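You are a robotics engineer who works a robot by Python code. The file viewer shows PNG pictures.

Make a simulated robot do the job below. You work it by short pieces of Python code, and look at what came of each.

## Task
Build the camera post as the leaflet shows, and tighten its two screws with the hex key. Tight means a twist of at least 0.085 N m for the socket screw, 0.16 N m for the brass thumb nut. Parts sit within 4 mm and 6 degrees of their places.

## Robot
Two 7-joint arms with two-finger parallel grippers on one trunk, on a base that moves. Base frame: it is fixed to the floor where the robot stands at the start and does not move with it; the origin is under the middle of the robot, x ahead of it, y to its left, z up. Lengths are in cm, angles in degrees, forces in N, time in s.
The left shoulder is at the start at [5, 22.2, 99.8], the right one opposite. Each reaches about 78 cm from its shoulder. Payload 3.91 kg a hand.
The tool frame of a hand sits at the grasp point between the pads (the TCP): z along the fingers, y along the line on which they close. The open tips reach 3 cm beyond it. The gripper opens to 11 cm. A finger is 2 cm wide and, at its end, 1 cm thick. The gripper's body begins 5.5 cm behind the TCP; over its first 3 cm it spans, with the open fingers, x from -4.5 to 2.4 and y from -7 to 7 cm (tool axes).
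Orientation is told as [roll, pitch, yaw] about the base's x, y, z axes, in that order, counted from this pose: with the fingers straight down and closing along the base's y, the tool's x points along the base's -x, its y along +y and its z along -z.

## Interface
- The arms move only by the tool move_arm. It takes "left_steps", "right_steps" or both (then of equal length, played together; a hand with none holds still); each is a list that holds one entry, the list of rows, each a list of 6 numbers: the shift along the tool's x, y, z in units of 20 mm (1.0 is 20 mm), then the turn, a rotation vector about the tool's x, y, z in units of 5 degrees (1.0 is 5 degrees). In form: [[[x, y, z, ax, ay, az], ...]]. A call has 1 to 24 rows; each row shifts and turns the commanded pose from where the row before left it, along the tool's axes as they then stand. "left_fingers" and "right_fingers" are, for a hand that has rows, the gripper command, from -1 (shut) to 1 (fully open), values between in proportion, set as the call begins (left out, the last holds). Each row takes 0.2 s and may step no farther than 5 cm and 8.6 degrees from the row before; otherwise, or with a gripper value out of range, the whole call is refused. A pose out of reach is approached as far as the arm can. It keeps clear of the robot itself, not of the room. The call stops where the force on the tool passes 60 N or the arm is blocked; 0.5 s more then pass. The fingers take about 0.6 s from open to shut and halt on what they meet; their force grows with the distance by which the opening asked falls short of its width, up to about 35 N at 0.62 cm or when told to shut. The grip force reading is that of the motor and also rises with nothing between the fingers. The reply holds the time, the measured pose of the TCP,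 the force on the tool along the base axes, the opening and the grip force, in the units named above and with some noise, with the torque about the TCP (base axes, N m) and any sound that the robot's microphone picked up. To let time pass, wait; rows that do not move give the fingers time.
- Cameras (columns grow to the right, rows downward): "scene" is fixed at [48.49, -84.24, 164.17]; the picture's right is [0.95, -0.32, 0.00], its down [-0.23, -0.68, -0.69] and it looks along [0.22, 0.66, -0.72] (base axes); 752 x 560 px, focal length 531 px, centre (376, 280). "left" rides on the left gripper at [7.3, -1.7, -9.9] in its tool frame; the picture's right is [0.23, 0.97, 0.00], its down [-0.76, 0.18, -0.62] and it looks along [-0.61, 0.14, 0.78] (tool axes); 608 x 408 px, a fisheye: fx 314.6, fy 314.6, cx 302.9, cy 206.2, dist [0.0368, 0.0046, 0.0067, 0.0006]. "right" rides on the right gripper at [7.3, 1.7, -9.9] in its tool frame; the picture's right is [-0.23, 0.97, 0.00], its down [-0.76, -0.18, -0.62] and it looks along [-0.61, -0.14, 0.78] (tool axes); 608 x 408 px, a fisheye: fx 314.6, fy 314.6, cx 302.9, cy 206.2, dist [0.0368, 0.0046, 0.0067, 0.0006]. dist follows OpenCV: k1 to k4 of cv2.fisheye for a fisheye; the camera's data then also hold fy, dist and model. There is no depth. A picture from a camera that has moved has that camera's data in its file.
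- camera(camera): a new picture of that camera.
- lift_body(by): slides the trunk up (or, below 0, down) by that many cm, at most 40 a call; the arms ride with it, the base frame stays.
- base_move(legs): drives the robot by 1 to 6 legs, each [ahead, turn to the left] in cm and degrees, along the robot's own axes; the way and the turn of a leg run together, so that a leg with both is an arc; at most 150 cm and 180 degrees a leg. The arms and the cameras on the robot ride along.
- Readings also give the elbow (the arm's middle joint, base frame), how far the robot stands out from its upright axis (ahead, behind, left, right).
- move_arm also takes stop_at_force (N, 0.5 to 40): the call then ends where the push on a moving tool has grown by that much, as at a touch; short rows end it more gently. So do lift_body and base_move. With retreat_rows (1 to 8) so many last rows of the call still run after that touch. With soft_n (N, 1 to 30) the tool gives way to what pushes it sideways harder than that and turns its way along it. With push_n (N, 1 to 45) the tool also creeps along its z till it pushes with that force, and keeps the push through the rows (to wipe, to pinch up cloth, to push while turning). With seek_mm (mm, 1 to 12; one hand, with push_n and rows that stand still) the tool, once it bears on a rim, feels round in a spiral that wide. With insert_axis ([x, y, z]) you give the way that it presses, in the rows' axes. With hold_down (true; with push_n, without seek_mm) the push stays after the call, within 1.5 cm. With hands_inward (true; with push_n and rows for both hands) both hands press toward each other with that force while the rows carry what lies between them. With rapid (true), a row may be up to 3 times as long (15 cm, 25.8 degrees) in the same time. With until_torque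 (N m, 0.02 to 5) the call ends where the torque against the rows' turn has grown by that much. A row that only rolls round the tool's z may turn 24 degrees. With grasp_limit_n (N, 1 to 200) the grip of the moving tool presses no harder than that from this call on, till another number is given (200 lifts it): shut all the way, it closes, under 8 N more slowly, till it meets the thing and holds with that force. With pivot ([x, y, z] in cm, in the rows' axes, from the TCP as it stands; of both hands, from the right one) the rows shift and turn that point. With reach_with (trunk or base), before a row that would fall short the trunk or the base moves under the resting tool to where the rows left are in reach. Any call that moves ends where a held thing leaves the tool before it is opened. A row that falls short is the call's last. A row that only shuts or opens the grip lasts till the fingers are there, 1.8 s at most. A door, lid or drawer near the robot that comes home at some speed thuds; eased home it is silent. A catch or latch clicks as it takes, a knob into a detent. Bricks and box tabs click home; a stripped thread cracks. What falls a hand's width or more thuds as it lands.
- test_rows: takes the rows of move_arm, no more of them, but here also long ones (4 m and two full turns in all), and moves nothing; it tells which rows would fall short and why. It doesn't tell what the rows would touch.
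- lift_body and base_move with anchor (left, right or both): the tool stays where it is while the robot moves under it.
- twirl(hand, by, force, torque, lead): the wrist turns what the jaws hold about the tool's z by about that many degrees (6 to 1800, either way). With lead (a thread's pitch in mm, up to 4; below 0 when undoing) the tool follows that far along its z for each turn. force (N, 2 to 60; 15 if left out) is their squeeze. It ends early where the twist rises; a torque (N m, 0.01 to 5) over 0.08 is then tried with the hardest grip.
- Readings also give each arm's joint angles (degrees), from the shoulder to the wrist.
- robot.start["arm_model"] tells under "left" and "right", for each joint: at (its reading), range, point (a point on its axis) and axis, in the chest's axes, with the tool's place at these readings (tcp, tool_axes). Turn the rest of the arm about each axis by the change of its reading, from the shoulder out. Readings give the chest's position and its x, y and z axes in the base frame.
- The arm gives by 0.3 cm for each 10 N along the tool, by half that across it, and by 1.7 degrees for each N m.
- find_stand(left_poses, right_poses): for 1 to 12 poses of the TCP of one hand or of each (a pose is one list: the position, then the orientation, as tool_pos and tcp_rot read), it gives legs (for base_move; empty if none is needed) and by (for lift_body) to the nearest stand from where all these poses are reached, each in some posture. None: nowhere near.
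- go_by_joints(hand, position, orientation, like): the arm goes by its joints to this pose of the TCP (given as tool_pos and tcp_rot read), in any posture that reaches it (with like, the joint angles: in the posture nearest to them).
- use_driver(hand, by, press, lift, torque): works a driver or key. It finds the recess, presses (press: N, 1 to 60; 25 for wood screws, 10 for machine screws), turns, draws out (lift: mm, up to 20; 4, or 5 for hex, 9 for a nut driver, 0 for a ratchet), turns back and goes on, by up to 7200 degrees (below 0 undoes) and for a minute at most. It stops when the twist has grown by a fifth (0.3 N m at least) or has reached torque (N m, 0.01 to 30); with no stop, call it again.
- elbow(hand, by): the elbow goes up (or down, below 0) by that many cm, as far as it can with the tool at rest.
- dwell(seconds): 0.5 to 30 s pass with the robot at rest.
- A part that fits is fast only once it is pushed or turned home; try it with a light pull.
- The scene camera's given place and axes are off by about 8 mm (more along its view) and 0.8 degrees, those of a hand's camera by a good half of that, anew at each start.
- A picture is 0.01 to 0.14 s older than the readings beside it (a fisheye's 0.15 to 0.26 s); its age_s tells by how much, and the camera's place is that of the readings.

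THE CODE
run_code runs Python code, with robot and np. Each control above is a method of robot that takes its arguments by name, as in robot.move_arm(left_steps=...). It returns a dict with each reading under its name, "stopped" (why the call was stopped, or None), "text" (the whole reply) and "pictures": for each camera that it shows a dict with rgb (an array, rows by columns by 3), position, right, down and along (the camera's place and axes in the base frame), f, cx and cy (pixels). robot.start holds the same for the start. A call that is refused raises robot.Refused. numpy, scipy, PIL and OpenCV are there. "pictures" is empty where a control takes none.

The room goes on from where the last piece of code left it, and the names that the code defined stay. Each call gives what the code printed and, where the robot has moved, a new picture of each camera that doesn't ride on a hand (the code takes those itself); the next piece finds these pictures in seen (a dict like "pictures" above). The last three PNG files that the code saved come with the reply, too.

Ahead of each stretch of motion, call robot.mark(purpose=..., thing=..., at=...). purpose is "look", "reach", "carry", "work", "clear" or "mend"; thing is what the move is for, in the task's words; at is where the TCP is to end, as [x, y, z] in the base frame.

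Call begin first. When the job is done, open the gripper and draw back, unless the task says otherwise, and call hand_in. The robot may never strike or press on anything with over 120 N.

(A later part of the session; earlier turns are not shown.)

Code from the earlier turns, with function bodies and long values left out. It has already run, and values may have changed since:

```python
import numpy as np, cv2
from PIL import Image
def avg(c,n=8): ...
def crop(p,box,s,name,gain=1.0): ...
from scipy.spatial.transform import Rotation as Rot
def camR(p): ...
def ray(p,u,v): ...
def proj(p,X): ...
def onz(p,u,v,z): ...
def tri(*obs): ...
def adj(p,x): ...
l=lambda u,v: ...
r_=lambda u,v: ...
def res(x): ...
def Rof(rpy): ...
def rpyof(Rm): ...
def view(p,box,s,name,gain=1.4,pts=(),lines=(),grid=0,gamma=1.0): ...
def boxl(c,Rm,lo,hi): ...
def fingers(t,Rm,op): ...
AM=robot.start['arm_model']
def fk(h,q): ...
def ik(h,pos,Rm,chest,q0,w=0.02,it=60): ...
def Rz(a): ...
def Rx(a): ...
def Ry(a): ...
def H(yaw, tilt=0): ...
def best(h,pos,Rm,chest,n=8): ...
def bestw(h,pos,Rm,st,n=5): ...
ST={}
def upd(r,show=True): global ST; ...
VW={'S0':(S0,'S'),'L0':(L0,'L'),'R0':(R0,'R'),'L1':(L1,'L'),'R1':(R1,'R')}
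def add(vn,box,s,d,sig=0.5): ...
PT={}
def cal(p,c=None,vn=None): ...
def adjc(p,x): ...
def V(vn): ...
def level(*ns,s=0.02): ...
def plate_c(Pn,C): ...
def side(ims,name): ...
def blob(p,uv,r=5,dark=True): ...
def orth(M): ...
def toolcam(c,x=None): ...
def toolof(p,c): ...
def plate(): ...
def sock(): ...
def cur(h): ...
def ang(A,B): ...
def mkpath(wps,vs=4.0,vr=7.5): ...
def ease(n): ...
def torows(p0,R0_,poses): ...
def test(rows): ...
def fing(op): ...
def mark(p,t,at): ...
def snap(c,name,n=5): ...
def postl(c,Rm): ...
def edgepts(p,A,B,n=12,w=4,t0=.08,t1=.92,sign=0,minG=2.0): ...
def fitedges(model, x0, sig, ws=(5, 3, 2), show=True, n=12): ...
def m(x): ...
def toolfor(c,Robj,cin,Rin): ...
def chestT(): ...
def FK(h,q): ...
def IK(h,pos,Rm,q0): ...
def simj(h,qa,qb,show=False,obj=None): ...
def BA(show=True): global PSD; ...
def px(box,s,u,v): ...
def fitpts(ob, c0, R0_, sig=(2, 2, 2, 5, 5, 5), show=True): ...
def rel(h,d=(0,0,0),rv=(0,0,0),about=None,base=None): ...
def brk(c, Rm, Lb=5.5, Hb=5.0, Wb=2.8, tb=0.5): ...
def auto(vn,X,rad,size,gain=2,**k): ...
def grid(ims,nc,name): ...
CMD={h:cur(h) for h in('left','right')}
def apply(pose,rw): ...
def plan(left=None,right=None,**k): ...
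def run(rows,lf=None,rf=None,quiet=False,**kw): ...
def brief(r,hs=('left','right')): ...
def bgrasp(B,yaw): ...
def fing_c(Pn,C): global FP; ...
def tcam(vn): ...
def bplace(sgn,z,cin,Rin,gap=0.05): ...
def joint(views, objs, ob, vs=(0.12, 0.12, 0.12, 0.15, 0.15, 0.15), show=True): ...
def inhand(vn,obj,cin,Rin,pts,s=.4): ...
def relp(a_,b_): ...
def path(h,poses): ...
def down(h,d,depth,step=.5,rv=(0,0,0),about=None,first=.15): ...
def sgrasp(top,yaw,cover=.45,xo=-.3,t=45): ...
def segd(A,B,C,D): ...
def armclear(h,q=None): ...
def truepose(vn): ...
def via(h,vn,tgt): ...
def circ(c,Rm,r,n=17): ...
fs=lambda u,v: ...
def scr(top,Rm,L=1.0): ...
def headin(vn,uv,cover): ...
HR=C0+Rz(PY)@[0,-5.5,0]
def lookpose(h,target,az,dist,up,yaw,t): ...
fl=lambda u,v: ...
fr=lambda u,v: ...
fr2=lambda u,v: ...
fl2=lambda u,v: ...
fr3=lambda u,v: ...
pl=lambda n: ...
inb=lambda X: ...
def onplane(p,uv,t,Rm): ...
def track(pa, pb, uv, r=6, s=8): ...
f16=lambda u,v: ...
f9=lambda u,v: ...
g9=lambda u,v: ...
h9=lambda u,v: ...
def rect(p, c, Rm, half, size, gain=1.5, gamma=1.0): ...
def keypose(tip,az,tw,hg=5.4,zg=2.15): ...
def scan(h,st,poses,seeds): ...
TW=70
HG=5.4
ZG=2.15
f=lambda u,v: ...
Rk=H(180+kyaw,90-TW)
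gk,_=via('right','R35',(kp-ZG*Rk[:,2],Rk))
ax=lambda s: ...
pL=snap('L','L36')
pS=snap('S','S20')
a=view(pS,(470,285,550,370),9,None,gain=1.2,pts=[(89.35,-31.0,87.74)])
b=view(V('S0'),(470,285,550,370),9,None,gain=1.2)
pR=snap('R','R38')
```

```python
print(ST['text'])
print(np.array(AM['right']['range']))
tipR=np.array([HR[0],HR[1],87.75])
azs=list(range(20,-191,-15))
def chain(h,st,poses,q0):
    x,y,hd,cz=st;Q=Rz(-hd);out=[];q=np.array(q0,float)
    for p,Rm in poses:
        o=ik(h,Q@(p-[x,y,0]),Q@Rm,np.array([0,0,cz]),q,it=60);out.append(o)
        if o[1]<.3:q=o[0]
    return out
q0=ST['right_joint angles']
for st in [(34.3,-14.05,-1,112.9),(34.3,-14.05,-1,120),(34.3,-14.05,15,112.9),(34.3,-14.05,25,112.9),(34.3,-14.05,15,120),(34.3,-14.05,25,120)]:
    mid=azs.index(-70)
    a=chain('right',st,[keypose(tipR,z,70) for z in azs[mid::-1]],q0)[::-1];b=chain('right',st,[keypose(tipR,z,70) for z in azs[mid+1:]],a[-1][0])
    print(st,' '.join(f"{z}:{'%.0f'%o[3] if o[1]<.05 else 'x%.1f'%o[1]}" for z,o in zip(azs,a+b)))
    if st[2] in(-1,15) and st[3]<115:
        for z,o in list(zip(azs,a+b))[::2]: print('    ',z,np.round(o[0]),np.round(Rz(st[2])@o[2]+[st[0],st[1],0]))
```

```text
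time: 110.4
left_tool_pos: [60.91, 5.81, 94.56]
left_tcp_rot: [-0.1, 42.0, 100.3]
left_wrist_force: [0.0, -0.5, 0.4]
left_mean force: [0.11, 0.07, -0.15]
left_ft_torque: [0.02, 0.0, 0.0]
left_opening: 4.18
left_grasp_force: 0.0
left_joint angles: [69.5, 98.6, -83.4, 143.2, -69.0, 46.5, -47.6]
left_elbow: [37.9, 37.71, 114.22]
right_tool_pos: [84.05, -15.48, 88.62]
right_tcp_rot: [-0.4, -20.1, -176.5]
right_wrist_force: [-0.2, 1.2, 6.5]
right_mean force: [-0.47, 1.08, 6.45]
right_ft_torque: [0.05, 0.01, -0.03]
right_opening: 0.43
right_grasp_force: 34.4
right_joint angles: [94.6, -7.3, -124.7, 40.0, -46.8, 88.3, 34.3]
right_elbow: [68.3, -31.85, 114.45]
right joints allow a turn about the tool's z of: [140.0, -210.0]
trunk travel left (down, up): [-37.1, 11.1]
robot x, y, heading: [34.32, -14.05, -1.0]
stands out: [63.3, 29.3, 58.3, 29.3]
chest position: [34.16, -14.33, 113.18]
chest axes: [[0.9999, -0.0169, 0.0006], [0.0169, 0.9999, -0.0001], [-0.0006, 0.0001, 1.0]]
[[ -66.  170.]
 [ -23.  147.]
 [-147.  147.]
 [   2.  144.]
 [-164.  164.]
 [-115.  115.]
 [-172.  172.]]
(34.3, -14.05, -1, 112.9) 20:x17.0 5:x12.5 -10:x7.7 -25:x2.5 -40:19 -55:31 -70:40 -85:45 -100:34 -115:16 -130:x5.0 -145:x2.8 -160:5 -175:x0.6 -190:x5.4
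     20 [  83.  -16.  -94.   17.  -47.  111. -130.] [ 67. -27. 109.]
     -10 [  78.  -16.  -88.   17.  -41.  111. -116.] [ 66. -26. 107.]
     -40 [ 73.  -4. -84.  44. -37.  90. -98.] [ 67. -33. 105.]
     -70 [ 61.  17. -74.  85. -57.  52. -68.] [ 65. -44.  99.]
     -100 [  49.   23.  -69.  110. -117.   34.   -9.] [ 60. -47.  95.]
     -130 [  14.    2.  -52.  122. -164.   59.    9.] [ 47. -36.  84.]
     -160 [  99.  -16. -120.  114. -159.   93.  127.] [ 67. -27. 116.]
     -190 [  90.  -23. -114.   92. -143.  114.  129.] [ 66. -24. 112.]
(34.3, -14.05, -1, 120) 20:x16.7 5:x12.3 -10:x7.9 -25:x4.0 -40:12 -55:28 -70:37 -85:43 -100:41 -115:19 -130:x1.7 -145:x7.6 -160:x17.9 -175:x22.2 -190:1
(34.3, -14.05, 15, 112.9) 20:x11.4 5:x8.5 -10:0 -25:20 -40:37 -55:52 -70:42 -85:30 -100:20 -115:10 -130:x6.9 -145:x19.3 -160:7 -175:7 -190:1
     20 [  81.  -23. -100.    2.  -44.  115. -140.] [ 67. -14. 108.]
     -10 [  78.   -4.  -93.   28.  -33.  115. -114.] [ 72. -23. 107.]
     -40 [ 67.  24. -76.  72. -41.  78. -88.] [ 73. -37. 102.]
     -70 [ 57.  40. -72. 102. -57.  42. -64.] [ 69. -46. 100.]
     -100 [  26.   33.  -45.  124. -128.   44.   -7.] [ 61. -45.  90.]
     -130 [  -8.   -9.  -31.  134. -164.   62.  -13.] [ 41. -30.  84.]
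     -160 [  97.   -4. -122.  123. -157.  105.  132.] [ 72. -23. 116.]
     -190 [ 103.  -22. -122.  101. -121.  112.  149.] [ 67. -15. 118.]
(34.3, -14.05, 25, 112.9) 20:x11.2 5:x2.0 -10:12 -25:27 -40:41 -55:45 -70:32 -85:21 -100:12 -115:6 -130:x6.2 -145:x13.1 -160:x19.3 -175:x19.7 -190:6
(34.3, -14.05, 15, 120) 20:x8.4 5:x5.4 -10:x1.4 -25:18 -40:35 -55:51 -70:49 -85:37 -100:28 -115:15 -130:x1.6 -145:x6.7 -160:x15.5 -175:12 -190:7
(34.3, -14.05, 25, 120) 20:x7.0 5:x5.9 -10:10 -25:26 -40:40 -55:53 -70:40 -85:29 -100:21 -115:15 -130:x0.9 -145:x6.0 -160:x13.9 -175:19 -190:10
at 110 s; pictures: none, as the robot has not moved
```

```python
CMD['right']=cur('right')
p0,R0_=CMD['right']
pre=keypose(tipR+[0,-0.3,3.0],-45,70)
w=[(p0+[0,0,3.5],R0_),(p0+[-2,1,8.5],H(-20,-38)),(pre[0]+[1.5,-3,2.5],H(-42,-62)),pre]
rows=plan(right=w,vs=3,vr=7)
test(rows)
q=np.array(ST['right_joint angles'])
c=CMD['right']
for i,rw in enumerate(rows['right']):
    c=apply(c,[rw]); o=chain('right',(34.32,-14.05,-1,113),[c],q)[0];q=o[0]
    print(i,np.round(c[0],1),'tip',np.round(c[0]+c[1]@[-5.07,0,4.1],1),'wrist',np.round(c[0]-19*c[1][:,2],1),np.round(q),round(o[1],2))
```

```text
{'right': 32} every row is in reach
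0 [ 84.  -15.5  90.4] tip [ 77.9 -15.8  88.3] wrist [ 90.6 -15.2 108.2] [  89.   -3. -101.   43.  -69.   97.   40.] 0.0
1 [ 84.  -15.5  92.3] tip [ 77.9 -16.   90.2] wrist [ 90.5 -15.4 110.2] [  92.   -2. -102.   44.  -67.   97.   38.] 0.0
2 [ 84.  -15.5  92.8] tip [ 78.  -16.5  90.6] wrist [ 90.3 -15.7 110.7] [  92.   -1. -101.   46.  -66.   97.   32.] 0.0
3 [ 84.  -15.5  93.2] tip [ 78.2 -17.   90.9] wrist [ 90.2 -16.1 111.2] [  93.    0. -101.   48.  -66.   96.   26.] 0.0
4 [ 84.  -15.5  93.6] tip [ 78.4 -17.5  91.1] wrist [ 90.1 -16.5 111.6] [  93.    2. -101.   49.  -65.   95.   20.] 0.0
5 [ 84.  -15.5  93.9] tip [ 78.6 -17.9  91.2] wrist [ 90.1 -16.9 111.9] [  93.    2. -100.   50.  -64.   94.   14.] 0.0
6 [ 84.  -15.4  94.2] tip [ 78.9 -18.3  91.3] wrist [ 90.1 -17.3 112.1] [  93.    3. -100.   51.  -64.   94.    7.] 0.0
7 [ 83.9 -15.4  94.5] tip [ 79.2 -18.6  91.3] wrist [ 90.1 -17.7 112.3] [ 94.   4. -99.  52. -63.  93.   0.] 0.0
8 [ 83.9 -15.4  94.7] tip [ 79.5 -18.8  91.3] wrist [ 90.2 -18.1 112.4] [ 94.   5. -99.  52. -62.  93.  -6.] 0.0
9 [ 83.8 -15.4  94.8] tip [ 79.8 -19.1  91.2] wrist [ 90.3 -18.4 112.5] [ 93.   5. -99.  52. -61.  93. -13.] 0.0
10 [ 83.8 -15.4  95. ] tip [ 80.2 -19.2  91.1] wrist [ 90.4 -18.8 112.5] [ 93.   5. -99.  52. -60.  93. -20.] 0.0
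11 [ 83.7 -15.3  95.1] tip [ 80.6 -19.3  91. ] wrist [ 90.5 -19.1 112.5] [ 93.   6. -98.  52. -60.  93. -27.] 0.0
12 [ 83.7 -15.3  95.2] tip [ 81.  -19.3  90.9] wrist [ 90.7 -19.3 112.4] [ 93.   6. -98.  51. -59.  93. -34.] 0.0
13 [ 83.6 -15.3  95.3] tip [ 81.3 -19.3  90.7] wrist [ 90.9 -19.5 112.3] [ 93.   6. -98.  51. -58.  93. -41.] 0.0
14 [ 83.5 -15.2  95.4] tip [ 81.7 -19.2  90.6] wrist [ 91.1 -19.7 112.2] [ 93.   6. -98.  50. -56.  94. -49.] 0.0
15 [ 83.4 -15.2  95.5] tip [ 82.1 -19.   90.4] wrist [ 91.3 -19.8 112.1] [ 92.   5. -98.  49. -55.  95. -56.] 0.0
16 [ 83.3 -15.1  95.6] tip [ 82.4 -18.7  90.3] wrist [ 91.6 -19.9 112. ] [ 92.   5. -98.  48. -54.  96. -63.] 0.0
17 [ 83.2 -15.1  95.7] tip [ 82.7 -18.4  90.2] wrist [ 91.8 -19.9 112. ] [ 92.   4. -98.  46. -53.  97. -70.] 0.0
18 [ 83.  -15.   95.9] tip [ 82.9 -18.1  90.1] wrist [ 92.  -19.8 111.9] [ 92.   4. -98.  45. -53.  98. -78.] 0.0
19 [ 82.9 -14.9  96. ] tip [ 83.1 -17.7  90.1] wrist [ 92.3 -19.7 111.8] [ 92.   3. -98.  44. -52.  99. -85.] 0.0
20 [ 82.7 -14.8  96.2] tip [ 83.3 -17.2  90.1] wrist [ 92.5 -19.6 111.8] [ 92.   2. -98.  42. -51. 101. -92.] 0.0
21 [ 82.6 -14.8  96.4] tip [ 83.4 -16.7  90.2] wrist [ 92.7 -19.4 111.8] [ 92.   1. -98.  40. -51. 102. -99.] 0.0
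22 [ 82.4 -14.7  96.6] tip [ 83.5 -16.1  90.3] wrist [ 92.8 -19.1 111.8] [  92.    0.  -98.   39.  -50.  104. -106.] 0.0
23 [ 82.2 -14.6  96.8] tip [ 83.5 -15.5  90.5] wrist [ 92.9 -18.8 111.9] [  92.   -1.  -98.   37.  -50.  106. -113.] 0.0
24 [ 82.  -14.5  97.2] tip [ 83.4 -14.9  90.8] wrist [ 93.1 -18.6 112. ] [  91.   -2.  -98.   35.  -50.  107. -119.] 0.0
25 [ 81.3 -13.5  97.6] tip [ 82.1 -13.8  91.2] wrist [ 93.  -19.2 111.4] [  90.   -0.  -96.   37.  -45.  106. -114.] 0.0
26 [ 79.9 -11.5  98.3] tip [ 80.2 -11.5  91.8] wrist [ 92.1 -18.8 110.8] [  89.    2.  -94.   42.  -41.  102. -107.] 0.0
27 [78.3 -9.1 98.8] tip [78.1 -8.9 92.3] wrist [ 90.8 -17.9 110.2] [  87.    3.  -91.   48.  -38.   97. -100.] 0.0
28 [76.7 -6.7 99.3] tip [76.1 -6.2 92.8] wrist [ 89.3 -16.8 109.3] [ 85.   4. -88.  53. -37.  91. -94.] 0.0
29 [75.3 -4.4 99.3] tip [74.3 -3.4 92.9] wrist [ 87.9 -15.9 107.8] [ 81.   4. -85.  57. -36.  86. -89.] 0.0
30 [74.5 -2.7 97.8] tip [73.2 -1.4 91.6] wrist [ 87.1 -15.  105. ] [ 77.   3. -83.  57. -36.  83. -89.] 0.0
31 [74.1 -1.9 96.9] tip [72.6 -0.4 90.7] wrist [ 86.7 -14.5 103.4] [ 75.   3. -82.  57. -37.  82. -90.] 0.0
at 110 s; pictures: scene
```

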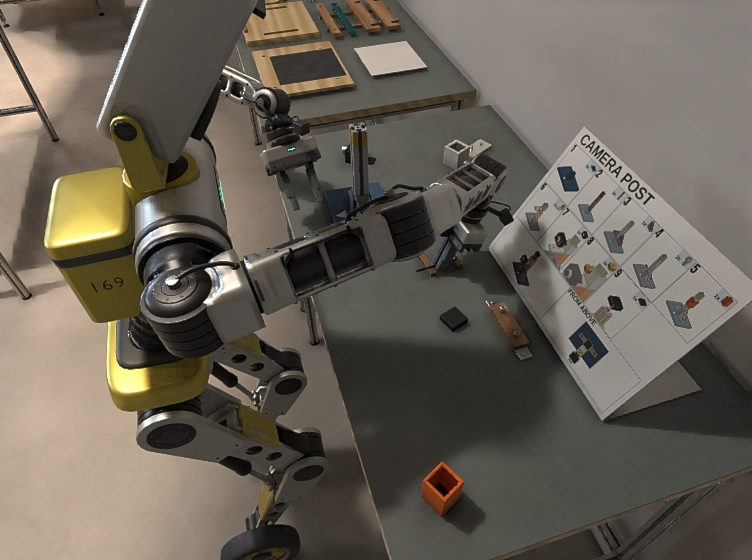

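```python
def slerp(Ra,Rb,t): return Rot.from_rotvec(t*Rot.from_matrix(Rb@Ra.T).as_rotvec()).as_matrix()@Ra
A_=keypose(tipR+[0,-0.4,2.5],-105,70)
w=[(p0+[0,0,3.0],R0_),(p0+[-3,1.5,8.0],slerp(R0_,A_[1],.35)),(A_[0]+[2.0,-4,2.0],slerp(R0_,A_[1],.85)),A_]
rows=plan(right=w,vs=3,vr=7)
r=test(rows)
q=np.array(ST['right_joint angles']);c=CMD['right']
for i,rw in enumerate(rows['right']):
    c=apply(c,[rw]); o=chain('right',(34.32,-14.05,-1,113),[c],q)[0];q=o[0]
    print(i,np.round(c[0],1),'tip',np.round(c[0]+c[1]@[-5.07,0,4.1],1),'wrist',np.round(c[0]-19*c[1][:,2],1),'cam',np.round(c[0]+c[1]@[7.3,1.7,-9.9],1),np.round(q),round(o[1],2))
if 'every row' in r['text']:
    mark('carry','hex key',A_[0]); r=run(rows)
    pR=snap('R','R39');pL=snap('L','L39')
    c=cur('right');tp=c[0]+c[1]@[-5.07,0,4.1]
    view(pL,(60,0,300,160),5,'a.png',grid=20,pts=[tp,tipR+[0,0,.2]])
    view(pR,(0,0,608,408),1.8,'b.png',grid=50)
```

```text
{'right': 18} every row is in reach
0 [ 84.  -15.5  90.4] tip [ 77.9 -15.8  88.3] wrist [ 90.6 -15.2 108.2] cam [ 94.4 -16.6  97.2] [  89.   -3. -101.   43.  -69.   97.   40.] 0.0
1 [ 84.  -15.5  92.5] tip [ 78.  -15.9  90.1] wrist [ 89.6 -15.7 110.6] cam [ 94.  -16.5  99.7] [  92.    1. -101.   50.  -68.   94.   41.] 0.0
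2 [ 83.7 -15.3  93.8] tip [ 77.9 -16.   90.8] wrist [ 87.9 -16.4 112.3] cam [ 93.2 -16.3 101.7] [  94.    6. -100.   59.  -69.   89.   41.] 0.0
3 [ 83.1 -15.1  94.8] tip [ 77.6 -15.9  91.4] wrist [ 85.9 -17.2 113.5] cam [ 92.  -16.  103.4] [ 95.  10. -98.  68. -72.  85.  42.] 0.0
4 [ 82.4 -14.7  95.6] tip [ 77.3 -15.6  91.7] wrist [ 83.9 -18.  114.3] cam [ 90.6 -15.7 104.9] [ 95.  14. -96.  76. -75.  81.  42.] 0.0
5 [ 81.7 -14.4  96.2] tip [ 77.  -15.3  91.8] wrist [ 81.9 -18.8 114.7] cam [ 89.2 -15.5 106. ] [ 95.  18. -94.  83. -79.  77.  42.] 0.0
6 [ 81.  -14.   96.6] tip [ 76.7 -14.8  91.8] wrist [ 80.  -19.6 114.7] cam [ 87.8 -15.4 107. ] [ 94.  21. -91.  90. -83.  73.  41.] 0.0
7 [ 80.3 -13.5  97. ] tip [ 76.5 -14.2  91.8] wrist [ 78.2 -20.4 114.6] cam [ 86.3 -15.2 107.7] [ 92.  24. -89.  95. -87.  69.  40.] 0.0
8 [ 79.5 -12.8  97.3] tip [ 76.1 -13.4  91.8] wrist [ 76.5 -21.  114.2] cam [ 84.7 -14.9 108.4] [ 90.  26. -88. 100. -92.  65.  39.] 0.0
9 [ 78.6 -12.   97.6] tip [ 75.8 -12.4  91.8] wrist [ 74.8 -21.5 113.6] cam [ 83.1 -14.5 109. ] [ 88.  28. -86. 105. -96.  61.  39.] 0.0
10 [ 77.7 -11.   97.9] tip [ 75.4 -11.3  91.8] wrist [ 73.2 -21.8 112.9] cam [ 81.4 -14.1 109.4] [  85.   29.  -85.  109. -101.   57.   38.] 0.0
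11 [ 76.8 -10.   98.1] tip [74.9 -9.9 91.9] wrist [ 71.8 -22.  112. ] cam [ 79.7 -13.6 109.6] [  82.   30.  -83.  112. -107.   53.   36.] 0.0
12 [75.9 -8.8 98.3] tip [74.5 -8.5 91.9] wrist [ 70.6 -22.  110.9] cam [ 78.1 -13.  109.7] [  78.   30.  -81.  115. -112.   50.   34.] 0.0
13 [74.9 -7.6 98.4] tip [74.1 -6.9 91.9] wrist [ 69.5 -21.9 109.6] cam [ 76.5 -12.4 109.7] [  72.   30.  -78.  117. -118.   48.   31.] 0.0
14 [74.1 -6.4 98.4] tip [73.7 -5.3 92. ] wrist [ 68.7 -21.7 108.2] cam [ 75.  -11.8 109.5] [  64.   29.  -73.  118. -122.   47.   25.] 0.0
15 [73.2 -4.8 97.8] tip [73.3 -3.3 91.4] wrist [ 68.1 -21.1 106.1] cam [ 73.7 -11.  108.5] [  55.   25.  -67.  118. -126.   46.   15.] 0.0
16 [72.5 -3.4 96.9] tip [72.9 -1.5 90.7] wrist [ 67.7 -20.3 104.1] cam [ 72.6 -10.1 107.3] [  46.   22.  -62.  117. -128.   45.    5.] 0.0
17 [72.2 -2.5 96.4] tip [72.7 -0.5 90.2] wrist [ 67.6 -19.8 102.9] cam [ 72.1  -9.5 106.6] [  42.   20.  -60.  116. -128.   44.   -1.] 0.0
t 114.5 stopped: None
  right [72.12, -2.52, 96.09] [0.8, 69.7, -104.6] F [-0.2, 0.3, -0.3] T [0.0, 0.01, 0.0] op 0.43 gf 35.3 
    q [79.2, 25.6, -99.4, 115.1, -155.3, 19.5, 54.1] elb [65.35, -48.1, 107.48]
  err right [-0.05  0.01 -0.3 ] [-0.36 -0.19 -0.35]
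at 114 s; pictures: scene, a.png, b.png
```

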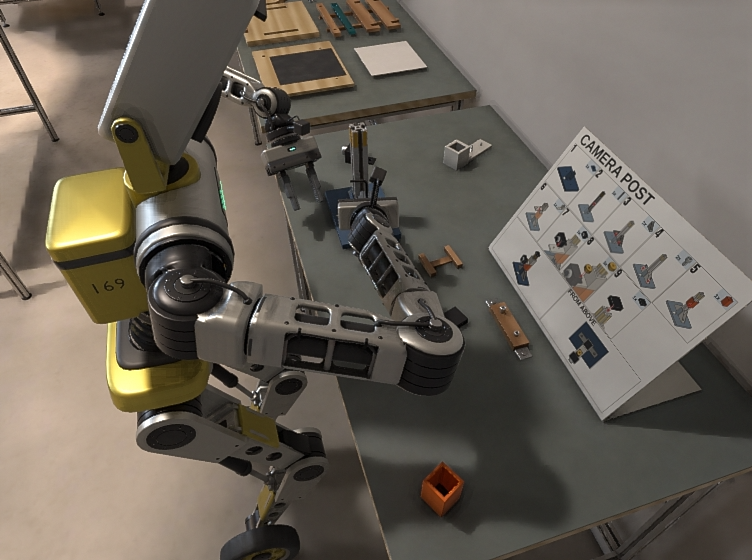

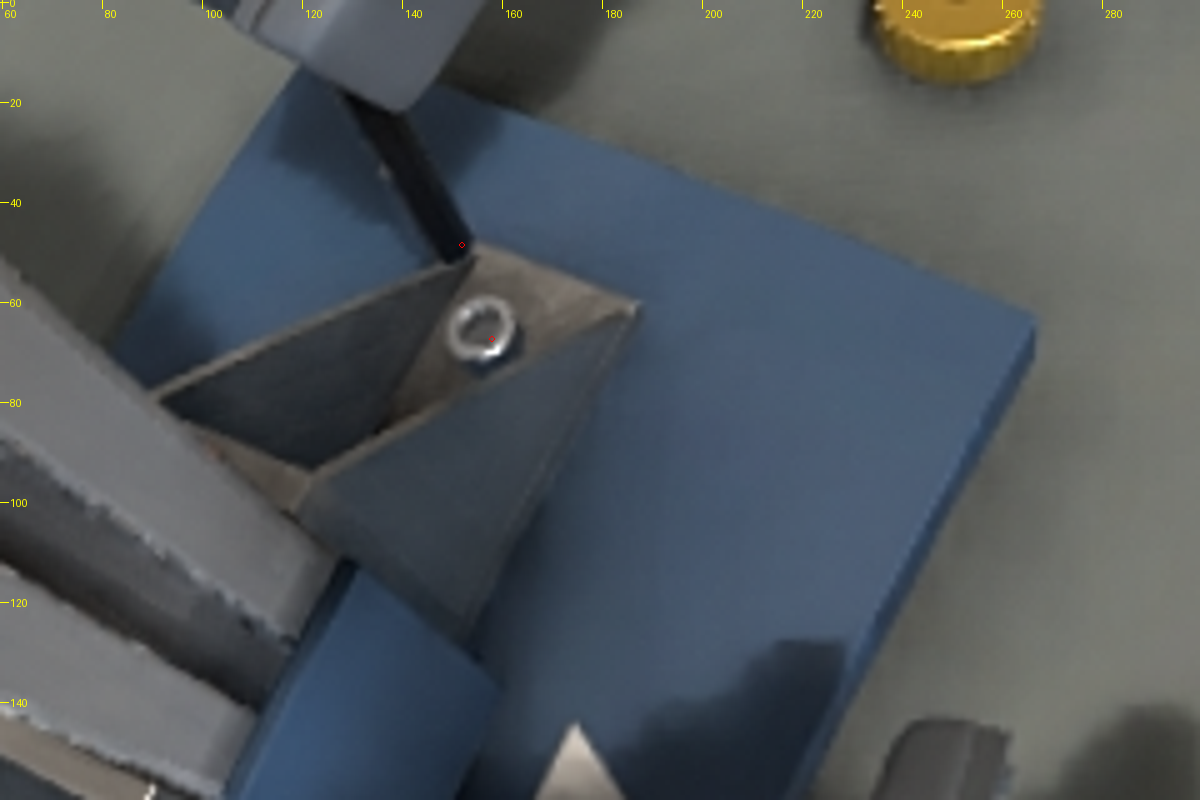

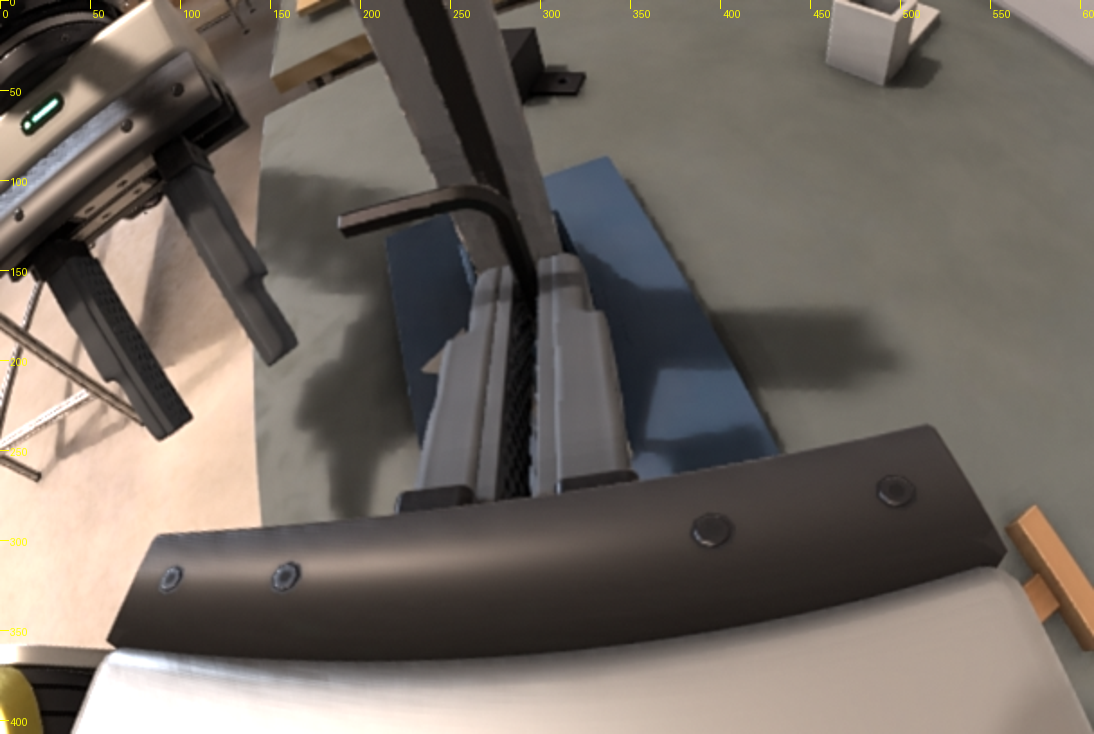

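```python
def swingrows(h,tip,a0,a1,step=7.5,base=None):
    n=int(np.ceil(abs(a1-a0)/step));b=base or CMD[h]
    return path(h,[rel(h,(0,0,0),(0,0,(a1-a0)*k/n),tip,base=b) for k in range(1,n+1)])
r=test(swingrows('right',tipR,-105,-185,5))
r=test(swingrows('right',tipR,-105,-10,5))
print(ST['chest position'])
print(np.array(AM['right']['axis']),np.array(AM['right']['at']))
```

```text
{'right': 16} right hand would fall short: row 5, 6, 7, 8, 9, 10, 11, 12, 13, 14, 15, 16 (row 5: joint 5 at its end (1 is at the shoulder); short by 0.2 cm and 5.0 degrees; another posture of the arm reaches the last pose; with reach_with the robot looks for a place from which the rows are in reach)
{'right': 19} right hand would fall short: row 16, 17, 18, 19 (row 16: joint 2, 5 at its end (1 is at the shoulder); short by 0.2 cm and 5.0 degrees; no clear posture reaches the last pose from here; it does with the base 20.0 cm ahead and 0.0 to the left; with reach_with the robot looks for a place from which the rows are in reach)
[34.12, -14.13, 113.04]
[[ 0.   -1.    0.  ]
 [-0.96  0.    0.28]
 [ 0.23 -0.55  0.8 ]
 [-0.58  0.58  0.57]
 [ 0.82  0.4   0.42]
 [-0.44  0.9   0.  ]
 [ 0.    0.   -1.  ]] [ -16.29  146.57   45.54   71.89  -38.97  114.87 -154.16]
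at 114 s; pictures: scene
```

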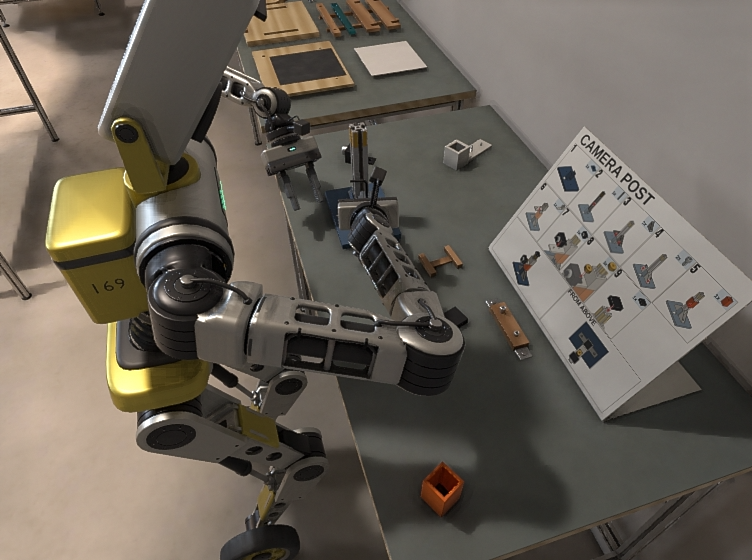

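```python
from scipy.optimize import least_squares
def swiv(pts):
    S,E,W=pts[1],pts[3],pts[5];u=(W-S)/np.linalg.norm(W-S);e=E-S-(E-S)@u*u
    up=np.array([0,0,1.])-u[2]*u;up/=np.linalg.norm(up);sd=np.cross(u,up)
    return np.degrees(np.arctan2(e@up,abs(e@sd) if False else e@sd))
def iks(h,pos,Rm,psi,q0):
    # chest frame; psi: 0 elbow straight out sideways, 90 up
    sg=1 if h=='right' else -1
    q=np.array(q0,float)
    def sw(q):
        pts=fk(h,q)[2];S,E,W=pts[1],pts[3],pts[5];u=(W-S)/np.linalg.norm(W-S);e=E-S-(E-S)@u*u
        up=np.array([0,0,1.])-u[2]*u;up/=np.linalg.norm(up);sd=sg*np.cross(u,up);return np.arctan2(e@up,e@sd)
    for _ in range(25):
        p,Rr,pts,axs=fk(h,q)
        e=np.r_[pos-p,20*Rot.from_matrix(Rm@Rr.T).as_rotvec(),10*(np.radians(psi)-sw(q))]
        if np.linalg.norm(e)<1e-2:break
        s0=sw(q);js=[10*(sw(q+np.eye(7)[i]*.1)-s0)/np.radians(.1) if i<4 else 0 for i in range(7)]
        J=np.vstack([np.cross(axs,p-pts).T,20*axs.T,js])
        dq=np.degrees(np.linalg.solve(J.T@J+0.02*np.eye(7),J.T@e));q=q+dq*min(1,25/np.abs(dq).max())
    rg=np.array(AM[h]['range']);m=np.minimum(q-rg[:,0],rg[:,1]-q)
    return q,np.linalg.norm(e),pts[3],m.min(),m.argmin()+1
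def swingmap(h,st,tip,azs,a0,q0,psis):
    x,y,hd,cz=st;Q=Rz(-hd)
    for psi in psis:
        res={}
        for seq in(sorted([a for a in azs if a>=a0]),sorted([a for a in azs if a<a0])[::-1]):
            q=np.array(q0,float)
            for a in seq:
                p,Rm=keypose(tip,a,70);o=iks(h,Q@(p-[x,y,cz]),Q@Rm,psi,q);res[a]=o
                if o[1]<.1:q=o[0]
        print(st,'psi%4d'%psi,'ez%4d'%min(res[a][2][2]+cz for a in azs if res[a][1]<.1),' '.join(('%3d.%d'%(res[a][3],res[a][4]) if res[a][1]<.1 else '   x ') for a in azs))
azs=list(range(0,-181,-15));print(' '*38,' '.join('%5d'%a for a in azs))
qs=[70,20,-85,90,-60,50,-60]
for st in[(34.3,-14.1,-1,113),(34.3,-14.1,-1,100),(34.3,-14.1,20,113),(34.3,-14.1,20,100)]:
    swingmap('right',st,tipR,azs,-60,qs,[-30,-15,0,15,30,50])
```

```text
                                           0   -15   -30   -45   -60   -75   -90  -105  -120  -135  -150  -165  -180
(34.3, -14.1, -1, 113) psi -30 ez  95    x     x     x   22.2  32.2  40.2  41.4  30.4  -3.5 -20.5 -28.5 -31.5 -31.5
(34.3, -14.1, -1, 113) psi -15 ez 100    x     x  -63.5  23.2  35.2  43.2  40.4  22.5  -9.5 -20.5 -22.5 -20.5 -16.5
(34.3, -14.1, -1, 113) psi   0 ez 106    x     x     x   23.2  35.2  43.2  40.4   0.5 -17.5 -19.5 -15.5  -9.5  -1.5
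(34.3, -14.1, -1, 113) psi  15 ez 109    x     x     x   22.2  33.2  35.3  33.3  30.4  24.4  22.4  18.2   8.2   0.2
(34.3, -14.1, -1, 113) psi  30 ez 112    x     x     x   19.2  23.3  22.3  14.7 -52.7 -66.7 -66.7 -61.7 -56.7 -56.5
(34.3, -14.1, -1, 113) psi  50 ez 114    x     x     x    7.3   7.3   6.3   5.7 -28.7 -44.7 -46.7 -45.7 -54.5 -70.5
(34.3, -14.1, -1, 100) psi -30 ez  87    x     x    4.6  23.2  32.2  39.2  35.4  25.4  17.5   0.5 -11.5 -19.5 -25.5
(34.3, -14.1, -1, 100) psi -15 ez  93    x     x    7.6  25.2  36.2  43.2  35.4  25.4  16.5   3.5  -2.5  -6.5  -8.6
(34.3, -14.1, -1, 100) psi   0 ez 100    x     x    9.6  26.2  37.2  44.2  35.4  25.4  13.5   6.5   4.5   5.5  -5.6
(34.3, -14.1, -1, 100) psi  15 ez 101    x     x   10.2  25.2  36.2  42.3  35.4  20.5   6.5   7.5  11.5  12.6   0.6
(34.3, -14.1, -1, 100) psi  30 ez 103    x     x    8.2  23.2  29.3  28.3  28.3  25.4  18.4  16.4  20.4  11.2   2.2
(34.3, -14.1, -1, 100) psi  50 ez 104    x     x    5.2  13.3  12.3  12.3  13.3 -16.7 -49.7 -57.7 -58.7 -67.5 -79.5
(34.3, -14.1, 20, 113) psi -30 ez  94 -12.6   4.6  21.6  38.6  45.4  32.4  21.4  13.4 -15.5 -29.5 -34.5 -35.5 -33.5
(34.3, -14.1, 20, 113) psi -15 ez 100  -9.6   9.6  27.6  45.6  45.4  32.4  21.4   1.5 -21.5 -27.5 -26.5 -21.5 -15.6
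(34.3, -14.1, 20, 113) psi   0 ez 106  -7.6  13.6  32.6  51.6  45.4  32.4  21.4 -17.5 -25.5 -24.5 -17.5  -7.5 -13.6
(34.3, -14.1, 20, 113) psi  15 ez 107  -5.6  16.6  35.6  37.3  34.3  32.3  21.4  13.4   8.4   8.4  12.6   0.6  -7.6
(34.3, -14.1, 20, 113) psi  30 ez 108  -4.6  17.6  22.3  20.3  17.3  13.3 -32.7 -64.7 -67.7 -62.7 -53.7 -49.5 -64.5
(34.3, -14.1, 20, 113) psi  50 ez 109  -4.6   5.3   3.3   1.3  -2.3  -4.3 -20.7 -42.7 -47.7 -43.7 -41.5 -62.5 -78.5
(34.3, -14.1, 20, 100) psi -30 ez  86 -13.6   4.6  20.6  36.6  40.4  27.4  15.4   6.4   1.4  -4.5 -15.5 -24.5 -30.5
(34.3, -14.1, 20, 100) psi -15 ez  93 -10.6   8.6  26.6  43.6  40.4  27.4  15.4   6.4   1.4   0.5  -4.5 -14.6 -25.6
(34.3, -14.1, 20, 100) psi   0 ez 100  -7.6  11.6  30.6  49.6  40.4  27.4  15.4   6.4   1.4   1.4   5.5  -9.6 -20.6
(34.3, -14.1, 20, 100) psi  15 ez 102  -6.6  13.6  32.6  38.3  35.3  27.4  15.4   6.5   1.4   1.4   6.4  -2.6 -12.6
(34.3, -14.1, 20, 100) psi  30 ez 104  -5.6  13.6  24.3  21.3  17.3  13.3   0.7 -74.7 -77.7 -72.7 -66.7 -64.5 -74.5
(34.3, -14.1, 20, 100) psi  50 ez 106  -6.6   7.3   5.3   1.3  -2.3  -4.3  -5.3 -34.7 -52.7 -54.7 -59.5 -74.5 -87.5
at 114 s; pictures: none, as the robot has not moved
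```

```python
azs=list(range(-10,-171,-10));print(' '*38,' '.join('%5d'%a for a in azs))
for st in[(34.3,-14.1,-1,95),(34.3,-14.1,-1,100),(34.3,-14.1,8,96),(34.3,-14.1,8,101),(34.3,-14.1,14,98)]:
    swingmap('right',st,tipR,azs,-60,qs,[-8,0,10,20])
    o=chain('left',st,[cur('left')],ST['left_joint angles'])[0];print('   left',np.round(o[0]),round(o[1],2),np.round(Rz(st[2])@o[2]+[st[0],st[1],0]))
```

```text
-10   -20   -30   -40   -50   -60   -70   -80   -90  -100  -110  -120  -130  -140  -150  -160  -170
(34.3, -14.1, -1, 95) psi  -8 ez  94    x     x    6.6  21.2  29.2  36.2  41.2  45.4  36.4  29.4  23.4  19.4  17.5  12.5   8.5   5.5  -1.6
(34.3, -14.1, -1, 95) psi   0 ez  97    x     x    6.6  21.2  30.2  36.2  42.2  45.4  36.4  29.4  23.4  19.4  18.4  14.5  12.5  10.6   0.6
(34.3, -14.1, -1, 95) psi  10 ez  98    x     x    7.6  21.2  29.2  36.2  42.2  45.4  36.4  29.4  23.4  19.4  18.4  17.5  17.5  15.6   5.6
(34.3, -14.1, -1, 95) psi  20 ez  99    x     x    7.6  20.2  28.2  35.2  40.2  40.3  36.4  29.4  23.4  18.5  17.5  18.4  21.4  18.2  10.6
   left [ 86.  91. -50. 136. -44.  76. -26.] 0.0 [41. 38. 96.]
(34.3, -14.1, -1, 100) psi  -8 ez  96    x     x    8.6  21.2  30.2  37.2  42.2  44.4  35.4  28.4  22.4  15.5   7.5   3.5   0.5   0.5   0.5
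(34.3, -14.1, -1, 100) psi   0 ez 100    x     x    9.6  22.2  30.2  37.2  42.2  44.4  35.4  28.4  22.4  13.5   7.5   5.5   4.5   5.5   2.6
(34.3, -14.1, -1, 100) psi  10 ez 101    x     x   10.6  21.2  30.2  36.2  42.2  44.4  35.4  28.4  17.5   9.5   7.5   7.5   9.5  11.5   5.6
(34.3, -14.1, -1, 100) psi  20 ez 102    x     x    9.2  20.2  28.2  35.2  38.3  37.3  35.4  28.4  22.4  18.4  16.4  17.4  20.4  16.2   9.2
   left [ 78.  97. -55. 141. -49.  67. -34.] 0.0 [ 39.  38. 102.]
(34.3, -14.1, 8, 96) psi  -8 ez  94    x    2.6  17.6  31.6  44.2  50.2  44.4  35.4  27.4  20.4  15.4  12.4  10.4  10.5   7.5   0.6  -8.6
(34.3, -14.1, 8, 96) psi   0 ez  98    x    3.6  19.6  33.6  44.2  50.2  44.4  35.4  27.4  20.4  15.4  12.4  10.4  11.4  11.5   3.6  -5.6
(34.3, -14.1, 8, 96) psi  10 ez  99    x    4.6  20.6  34.6  44.2  47.3  44.4  35.4  27.4  20.4  15.4  12.4  10.4  11.4  15.4   8.6  -1.6
(34.3, -14.1, 8, 96) psi  20 ez 100    x    4.6  20.6  35.6  38.3  37.3  36.3  35.4  27.4  20.4  15.4  12.4  10.4  11.4  15.4  13.6   4.6
   left [ 92.  76. -62. 132. -49.  74. -27.] 0.0 [41. 38. 97.]
(34.3, -14.1, 8, 101) psi  -8 ez  97    x    4.6  19.6  33.6  44.2  50.2  43.4  34.4  27.4  20.4  14.4   9.5   3.5   0.5  -1.5  -1.5  -6.6
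(34.3, -14.1, 8, 101) psi   0 ez 100    x    5.6  21.6  35.6  45.2  51.2  43.4  34.4  26.4  20.4  14.4   8.5   4.5   2.5   3.5   4.5  -4.6
(34.3, -14.1, 8, 101) psi  10 ez 102    x    6.6  22.6  36.6  44.2  45.3  43.4  34.4  27.4  20.4   9.5   4.5   4.5   5.5   8.5   8.6   0.6
(34.3, -14.1, 8, 101) psi  20 ez 103    x    7.6  23.6  36.2  36.3  35.3  34.3  33.3  27.4  20.4  14.4  11.4  10.4  11.4  14.4  13.6   4.6
   left [ 82.  79. -63. 136. -56.  68. -31.] 0.0 [ 39.  38. 101.]
(34.3, -14.1, 14, 98) psi  -8 ez  95  -3.6  10.6  23.6  36.6  49.6  47.4  37.4  29.4  21.4  15.4   9.4   6.4   5.4   6.5   4.5  -3.6 -12.6
(34.3, -14.1, 14, 98) psi   0 ez  99  -2.6  11.6  25.6  38.6  51.6  47.4  37.4  29.4  21.4  15.4   9.4   6.4   5.4   7.4   8.5   0.6 -10.6
(34.3, -14.1, 14, 98) psi  10 ez 100  -1.6  13.6  26.6  40.6  46.3  45.3  37.4  29.4  21.4  15.4   9.4   6.4   5.4   7.4  10.4   3.6  -5.6
(34.3, -14.1, 14, 98) psi  20 ez 101  -1.6  13.6  27.6  36.3  35.3  33.3  32.3  29.4  21.4  14.5   7.5   6.4   5.4   7.4  10.4   9.6   0.6
   left [ 91.  68. -67. 129. -53.  71. -30.] 0.0 [40. 38. 99.]
at 114 s; pictures: none, as the robot has not moved
```

```python
c39=cur('right')
mark('carry','hex key',c39[0])
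r=upd(robot.lift_body(by=-16,anchor='both'),False);brief(r);print(ST['chest position'])
for h in('left','right'):CMD[h]=cur(h)
r=test(swingrows('right',tipR,-105,-175,5))
r=test(swingrows('right',tipR,-105,-20,5))
```

```text
t 117.8 stopped: None
  left [60.93, 5.89, 94.62] [-0.1, 42.0, 100.2] F [-0.3, 0.5, -0.5] T [0.0, 0.02, -0.03] op 4.18 gf 0.1 
    q [92.0, 93.2, -61.0, 137.9, -45.8, 73.3, -29.1] elb [39.91, 37.57, 97.89]
  right [72.11, -2.47, 96.08] [0.5, 69.6, -104.8] F [-1.0, -0.1, 0.2] T [-0.04, -0.06, 0.03] op 0.43 gf 35.1 
    q [112.9, 25.2, -101.9, 117.6, -122.9, 15.8, 54.0] elb [64.38, -48.09, 107.42]
[34.18, -14.31, 97.14]
{'right': 14} every row is in reach
{'right': 17} right hand would fall short: row 16, 17 (row 16: joint 5, 6 at its end (1 is at the shoulder); short by 0.2 cm and 3.0 degrees; no clear posture reaches the last pose from here; it does with the base 10.0 cm ahead and 0.0 to the left; it does with the tool turned by [10.0, -3.0, -28.0] degrees about the base axes; with reach_with the robot looks for a place from which the rows are in reach)
at 118 s; pictures: scene
```

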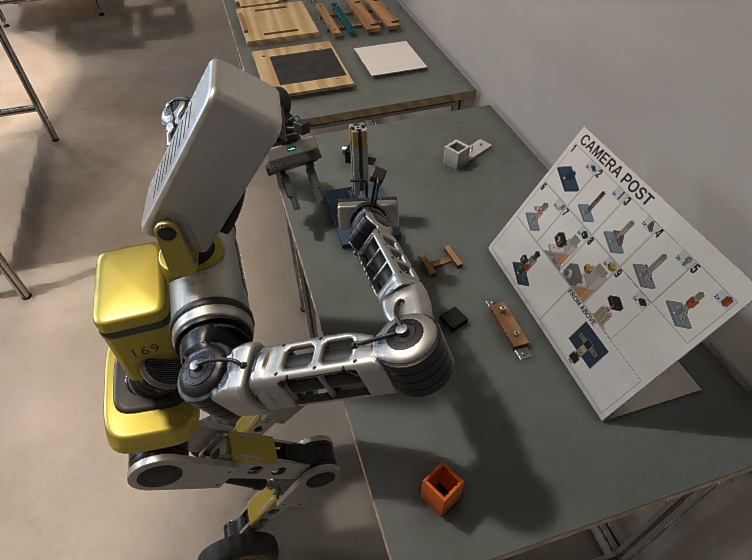

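```python
pL=snap('L','L40',10);pR=snap('R','R40',6)
a=view(pL,(135,35,175,80),18,None,grid=5,gain=1.3)
b=view(V('L39'),(135,35,175,80),18,None,grid=5,gain=1.3)
side([a,b],'a.png')
view(pR,(175,85,325,185),8,'b.png',grid=10,gain=2.2)
```

```text
at 118 s; pictures: a.png, b.png
```

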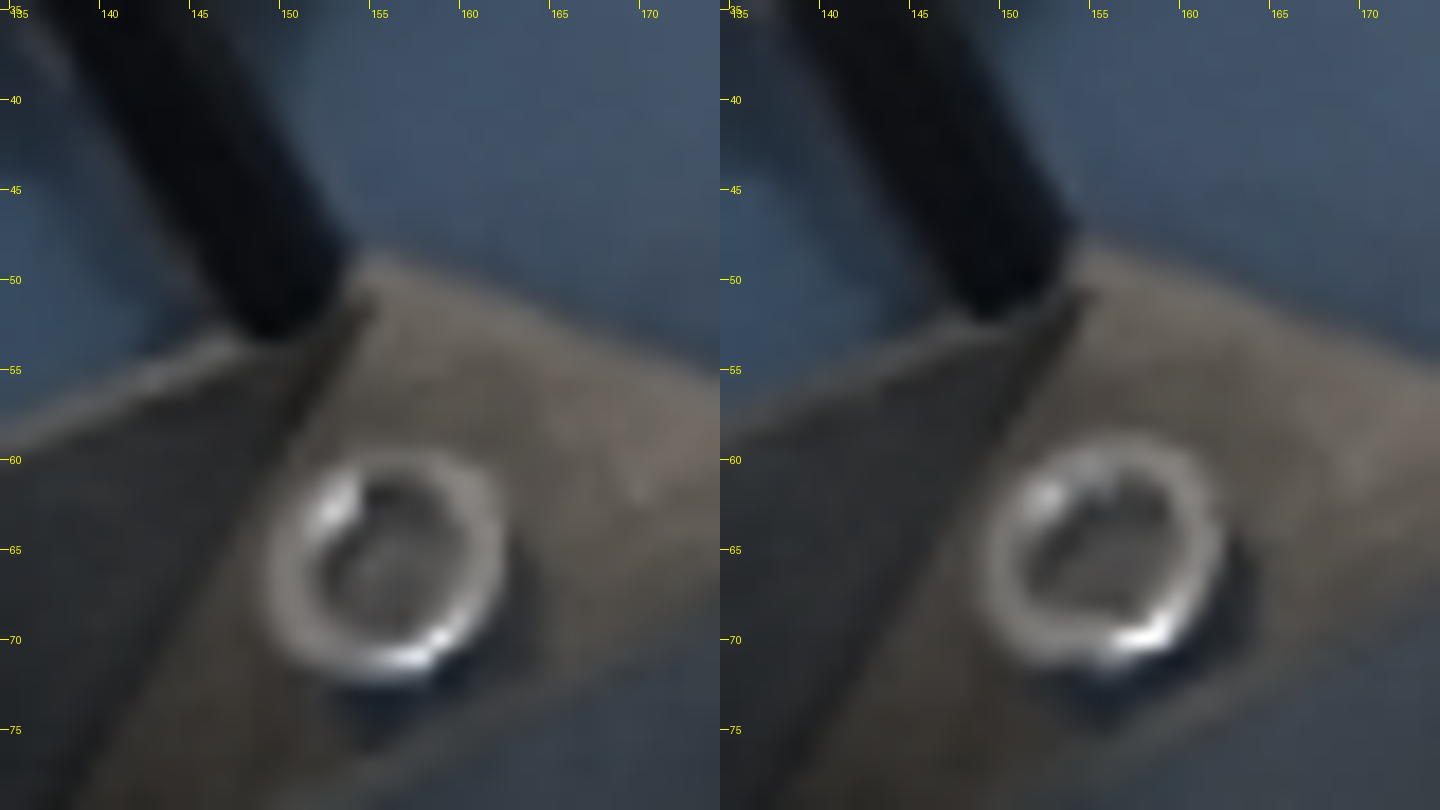

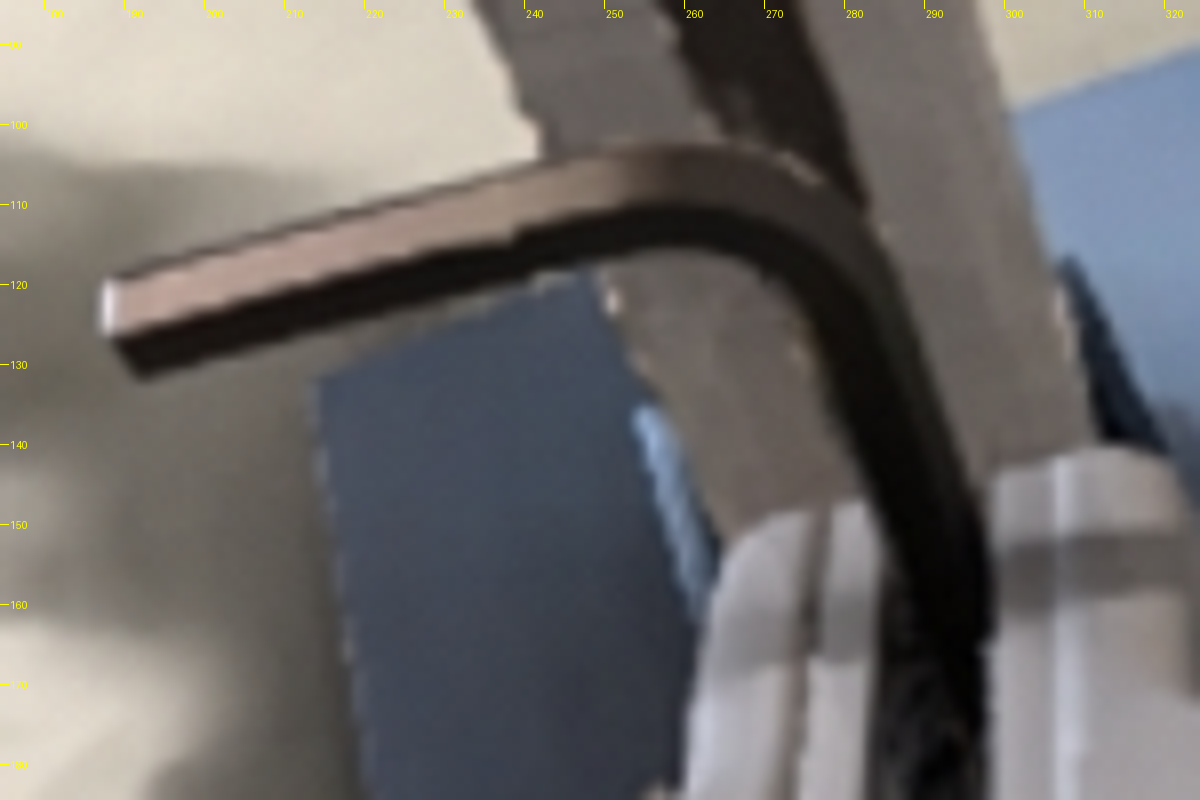

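```python
def headfit(vn,guess,show=False):
    # centre of the bright ring on the plane z=guess[2]
    p=V(vn);g=p['f32'].astype(np.float32).mean(2)
    def samp(X):
        uv=proj(p,X).astype(np.float32);return cv2.remap(g,uv[None,:,0],uv[None,:,1],cv2.INTER_CUBIC)[0]
    an=np.linspace(0,2*np.pi,36,endpoint=False);U=np.c_[np.cos(an),np.sin(an),0*an]
    best=None
    for st_,n_ in((.04,10),(.008,6)):
        c0=np.array(guess,float) if best is None else best[1];best=None
        for i in range(-n_,n_+1):
            for j in range(-n_,n_+1):
                c=c0+[i*st_,j*st_,0];v=np.sum(np.log(samp(c+.42*U)+5))-.5*np.sum(np.log(samp(c+.24*U)+5))-.5*np.sum(np.log(samp(c+.6*U)+5))
                if best is None or v>best[0]:best=(v,c)
    return best[1]
ims=[];acc=[]
for vn in['L35','L36','L39','L40']:
    c=headfit(vn,[HR[0],HR[1],87.95]);print(vn,np.round(c,3),proj(V(vn),c))
    im=rect(V(vn),c,np.eye(3),.75,300,gain=1.3);ims.append(im);acc.append(np.array(im,float))
m=np.mean(acc,0).astype(np.uint8);ims.append(Image.fromarray(m));side(ims,'a.png')
for a_ in acc+[m]:
    g=np.log(np.array(a_,np.float32).mean(2));an=np.radians(np.arange(0,360,3));out=[]
    for rr in(.28,.31,.34,.48,.52):
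        u=149.5-rr*np.sin(an)*200;v=149.5-rr*np.cos(an)*200
        s=cv2.remap(g,u[None].astype(np.float32),v[None].astype(np.float32),cv2.INTER_LINEAR)[0];z=(s*np.exp(6j*an)).mean()
        out.append((rr,round(abs(z),3),round(np.degrees(np.angle(z))/6,1)))
    print(out)
g=np.array(m,np.float32).mean(2);print([int(np.median([g[int(150+r_*200*np.cos(t)),int(150+r_*200*np.sin(t))] for t in an])) for r_ in np.arange(.2,.62,.02)])
```

```text
L35 [72.86 -0.27 87.95] [154.97  66.21]
L36 [72.91 -0.26 87.95] [155.68  64.79]
L39 [72.92 -0.27 87.95] [155.78  65.23]
L40 [72.76 -0.22 87.95] [156.19  65.71]
[(0.28, np.float64(0.047), np.float64(-20.9)), (0.31, np.float64(0.045), np.float64(-21.6)), (0.34, np.float64(0.045), np.float64(-24.2)), (0.48, np.float64(0.023), np.float64(21.8)), (0.52, np.float64(0.019), np.float64(13.0))]
[(0.28, np.float64(0.016), np.float64(-21.5)), (0.31, np.float64(0.022), np.float64(-27.9)), (0.34, np.float64(0.032), np.float64(29.4)), (0.48, np.float64(0.013), np.float64(2.1)), (0.52, np.float64(0.033), np.float64(-2.1))]
[(0.28, np.float64(0.032), np.float64(-13.4)), (0.31, np.float64(0.037), np.float64(-10.9)), (0.34, np.float64(0.025), np.float64(-10.5)), (0.48, np.float64(0.037), np.float64(21.8)), (0.52, np.float64(0.009), np.float64(-27.7))]
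[(0.28, np.float64(0.039), np.float64(-22.5)), (0.31, np.float64(0.048), np.float64(-22.2)), (0.34, np.float64(0.043), np.float64(-23.0)), (0.48, np.float64(0.023), np.float64(6.8)), (0.52, np.float64(0.024), np.float64(-1.4))]
[(0.28, np.float64(0.028), np.float64(-19.0)), (0.31, np.float64(0.027), np.float64(-19.7)), (0.34, np.float64(0.025), np.float64(-23.5)), (0.48, np.float64(0.018), np.float64(17.4)), (0.52, np.float64(0.01), np.float64(3.3))]
[67, 68, 72, 78, 85, 94, 104, 113, 123, 125, 126, 120, 112, 105, 97, 86, 73, 68, 65, 65, 64]
at 118 s; pictures: a.png
```

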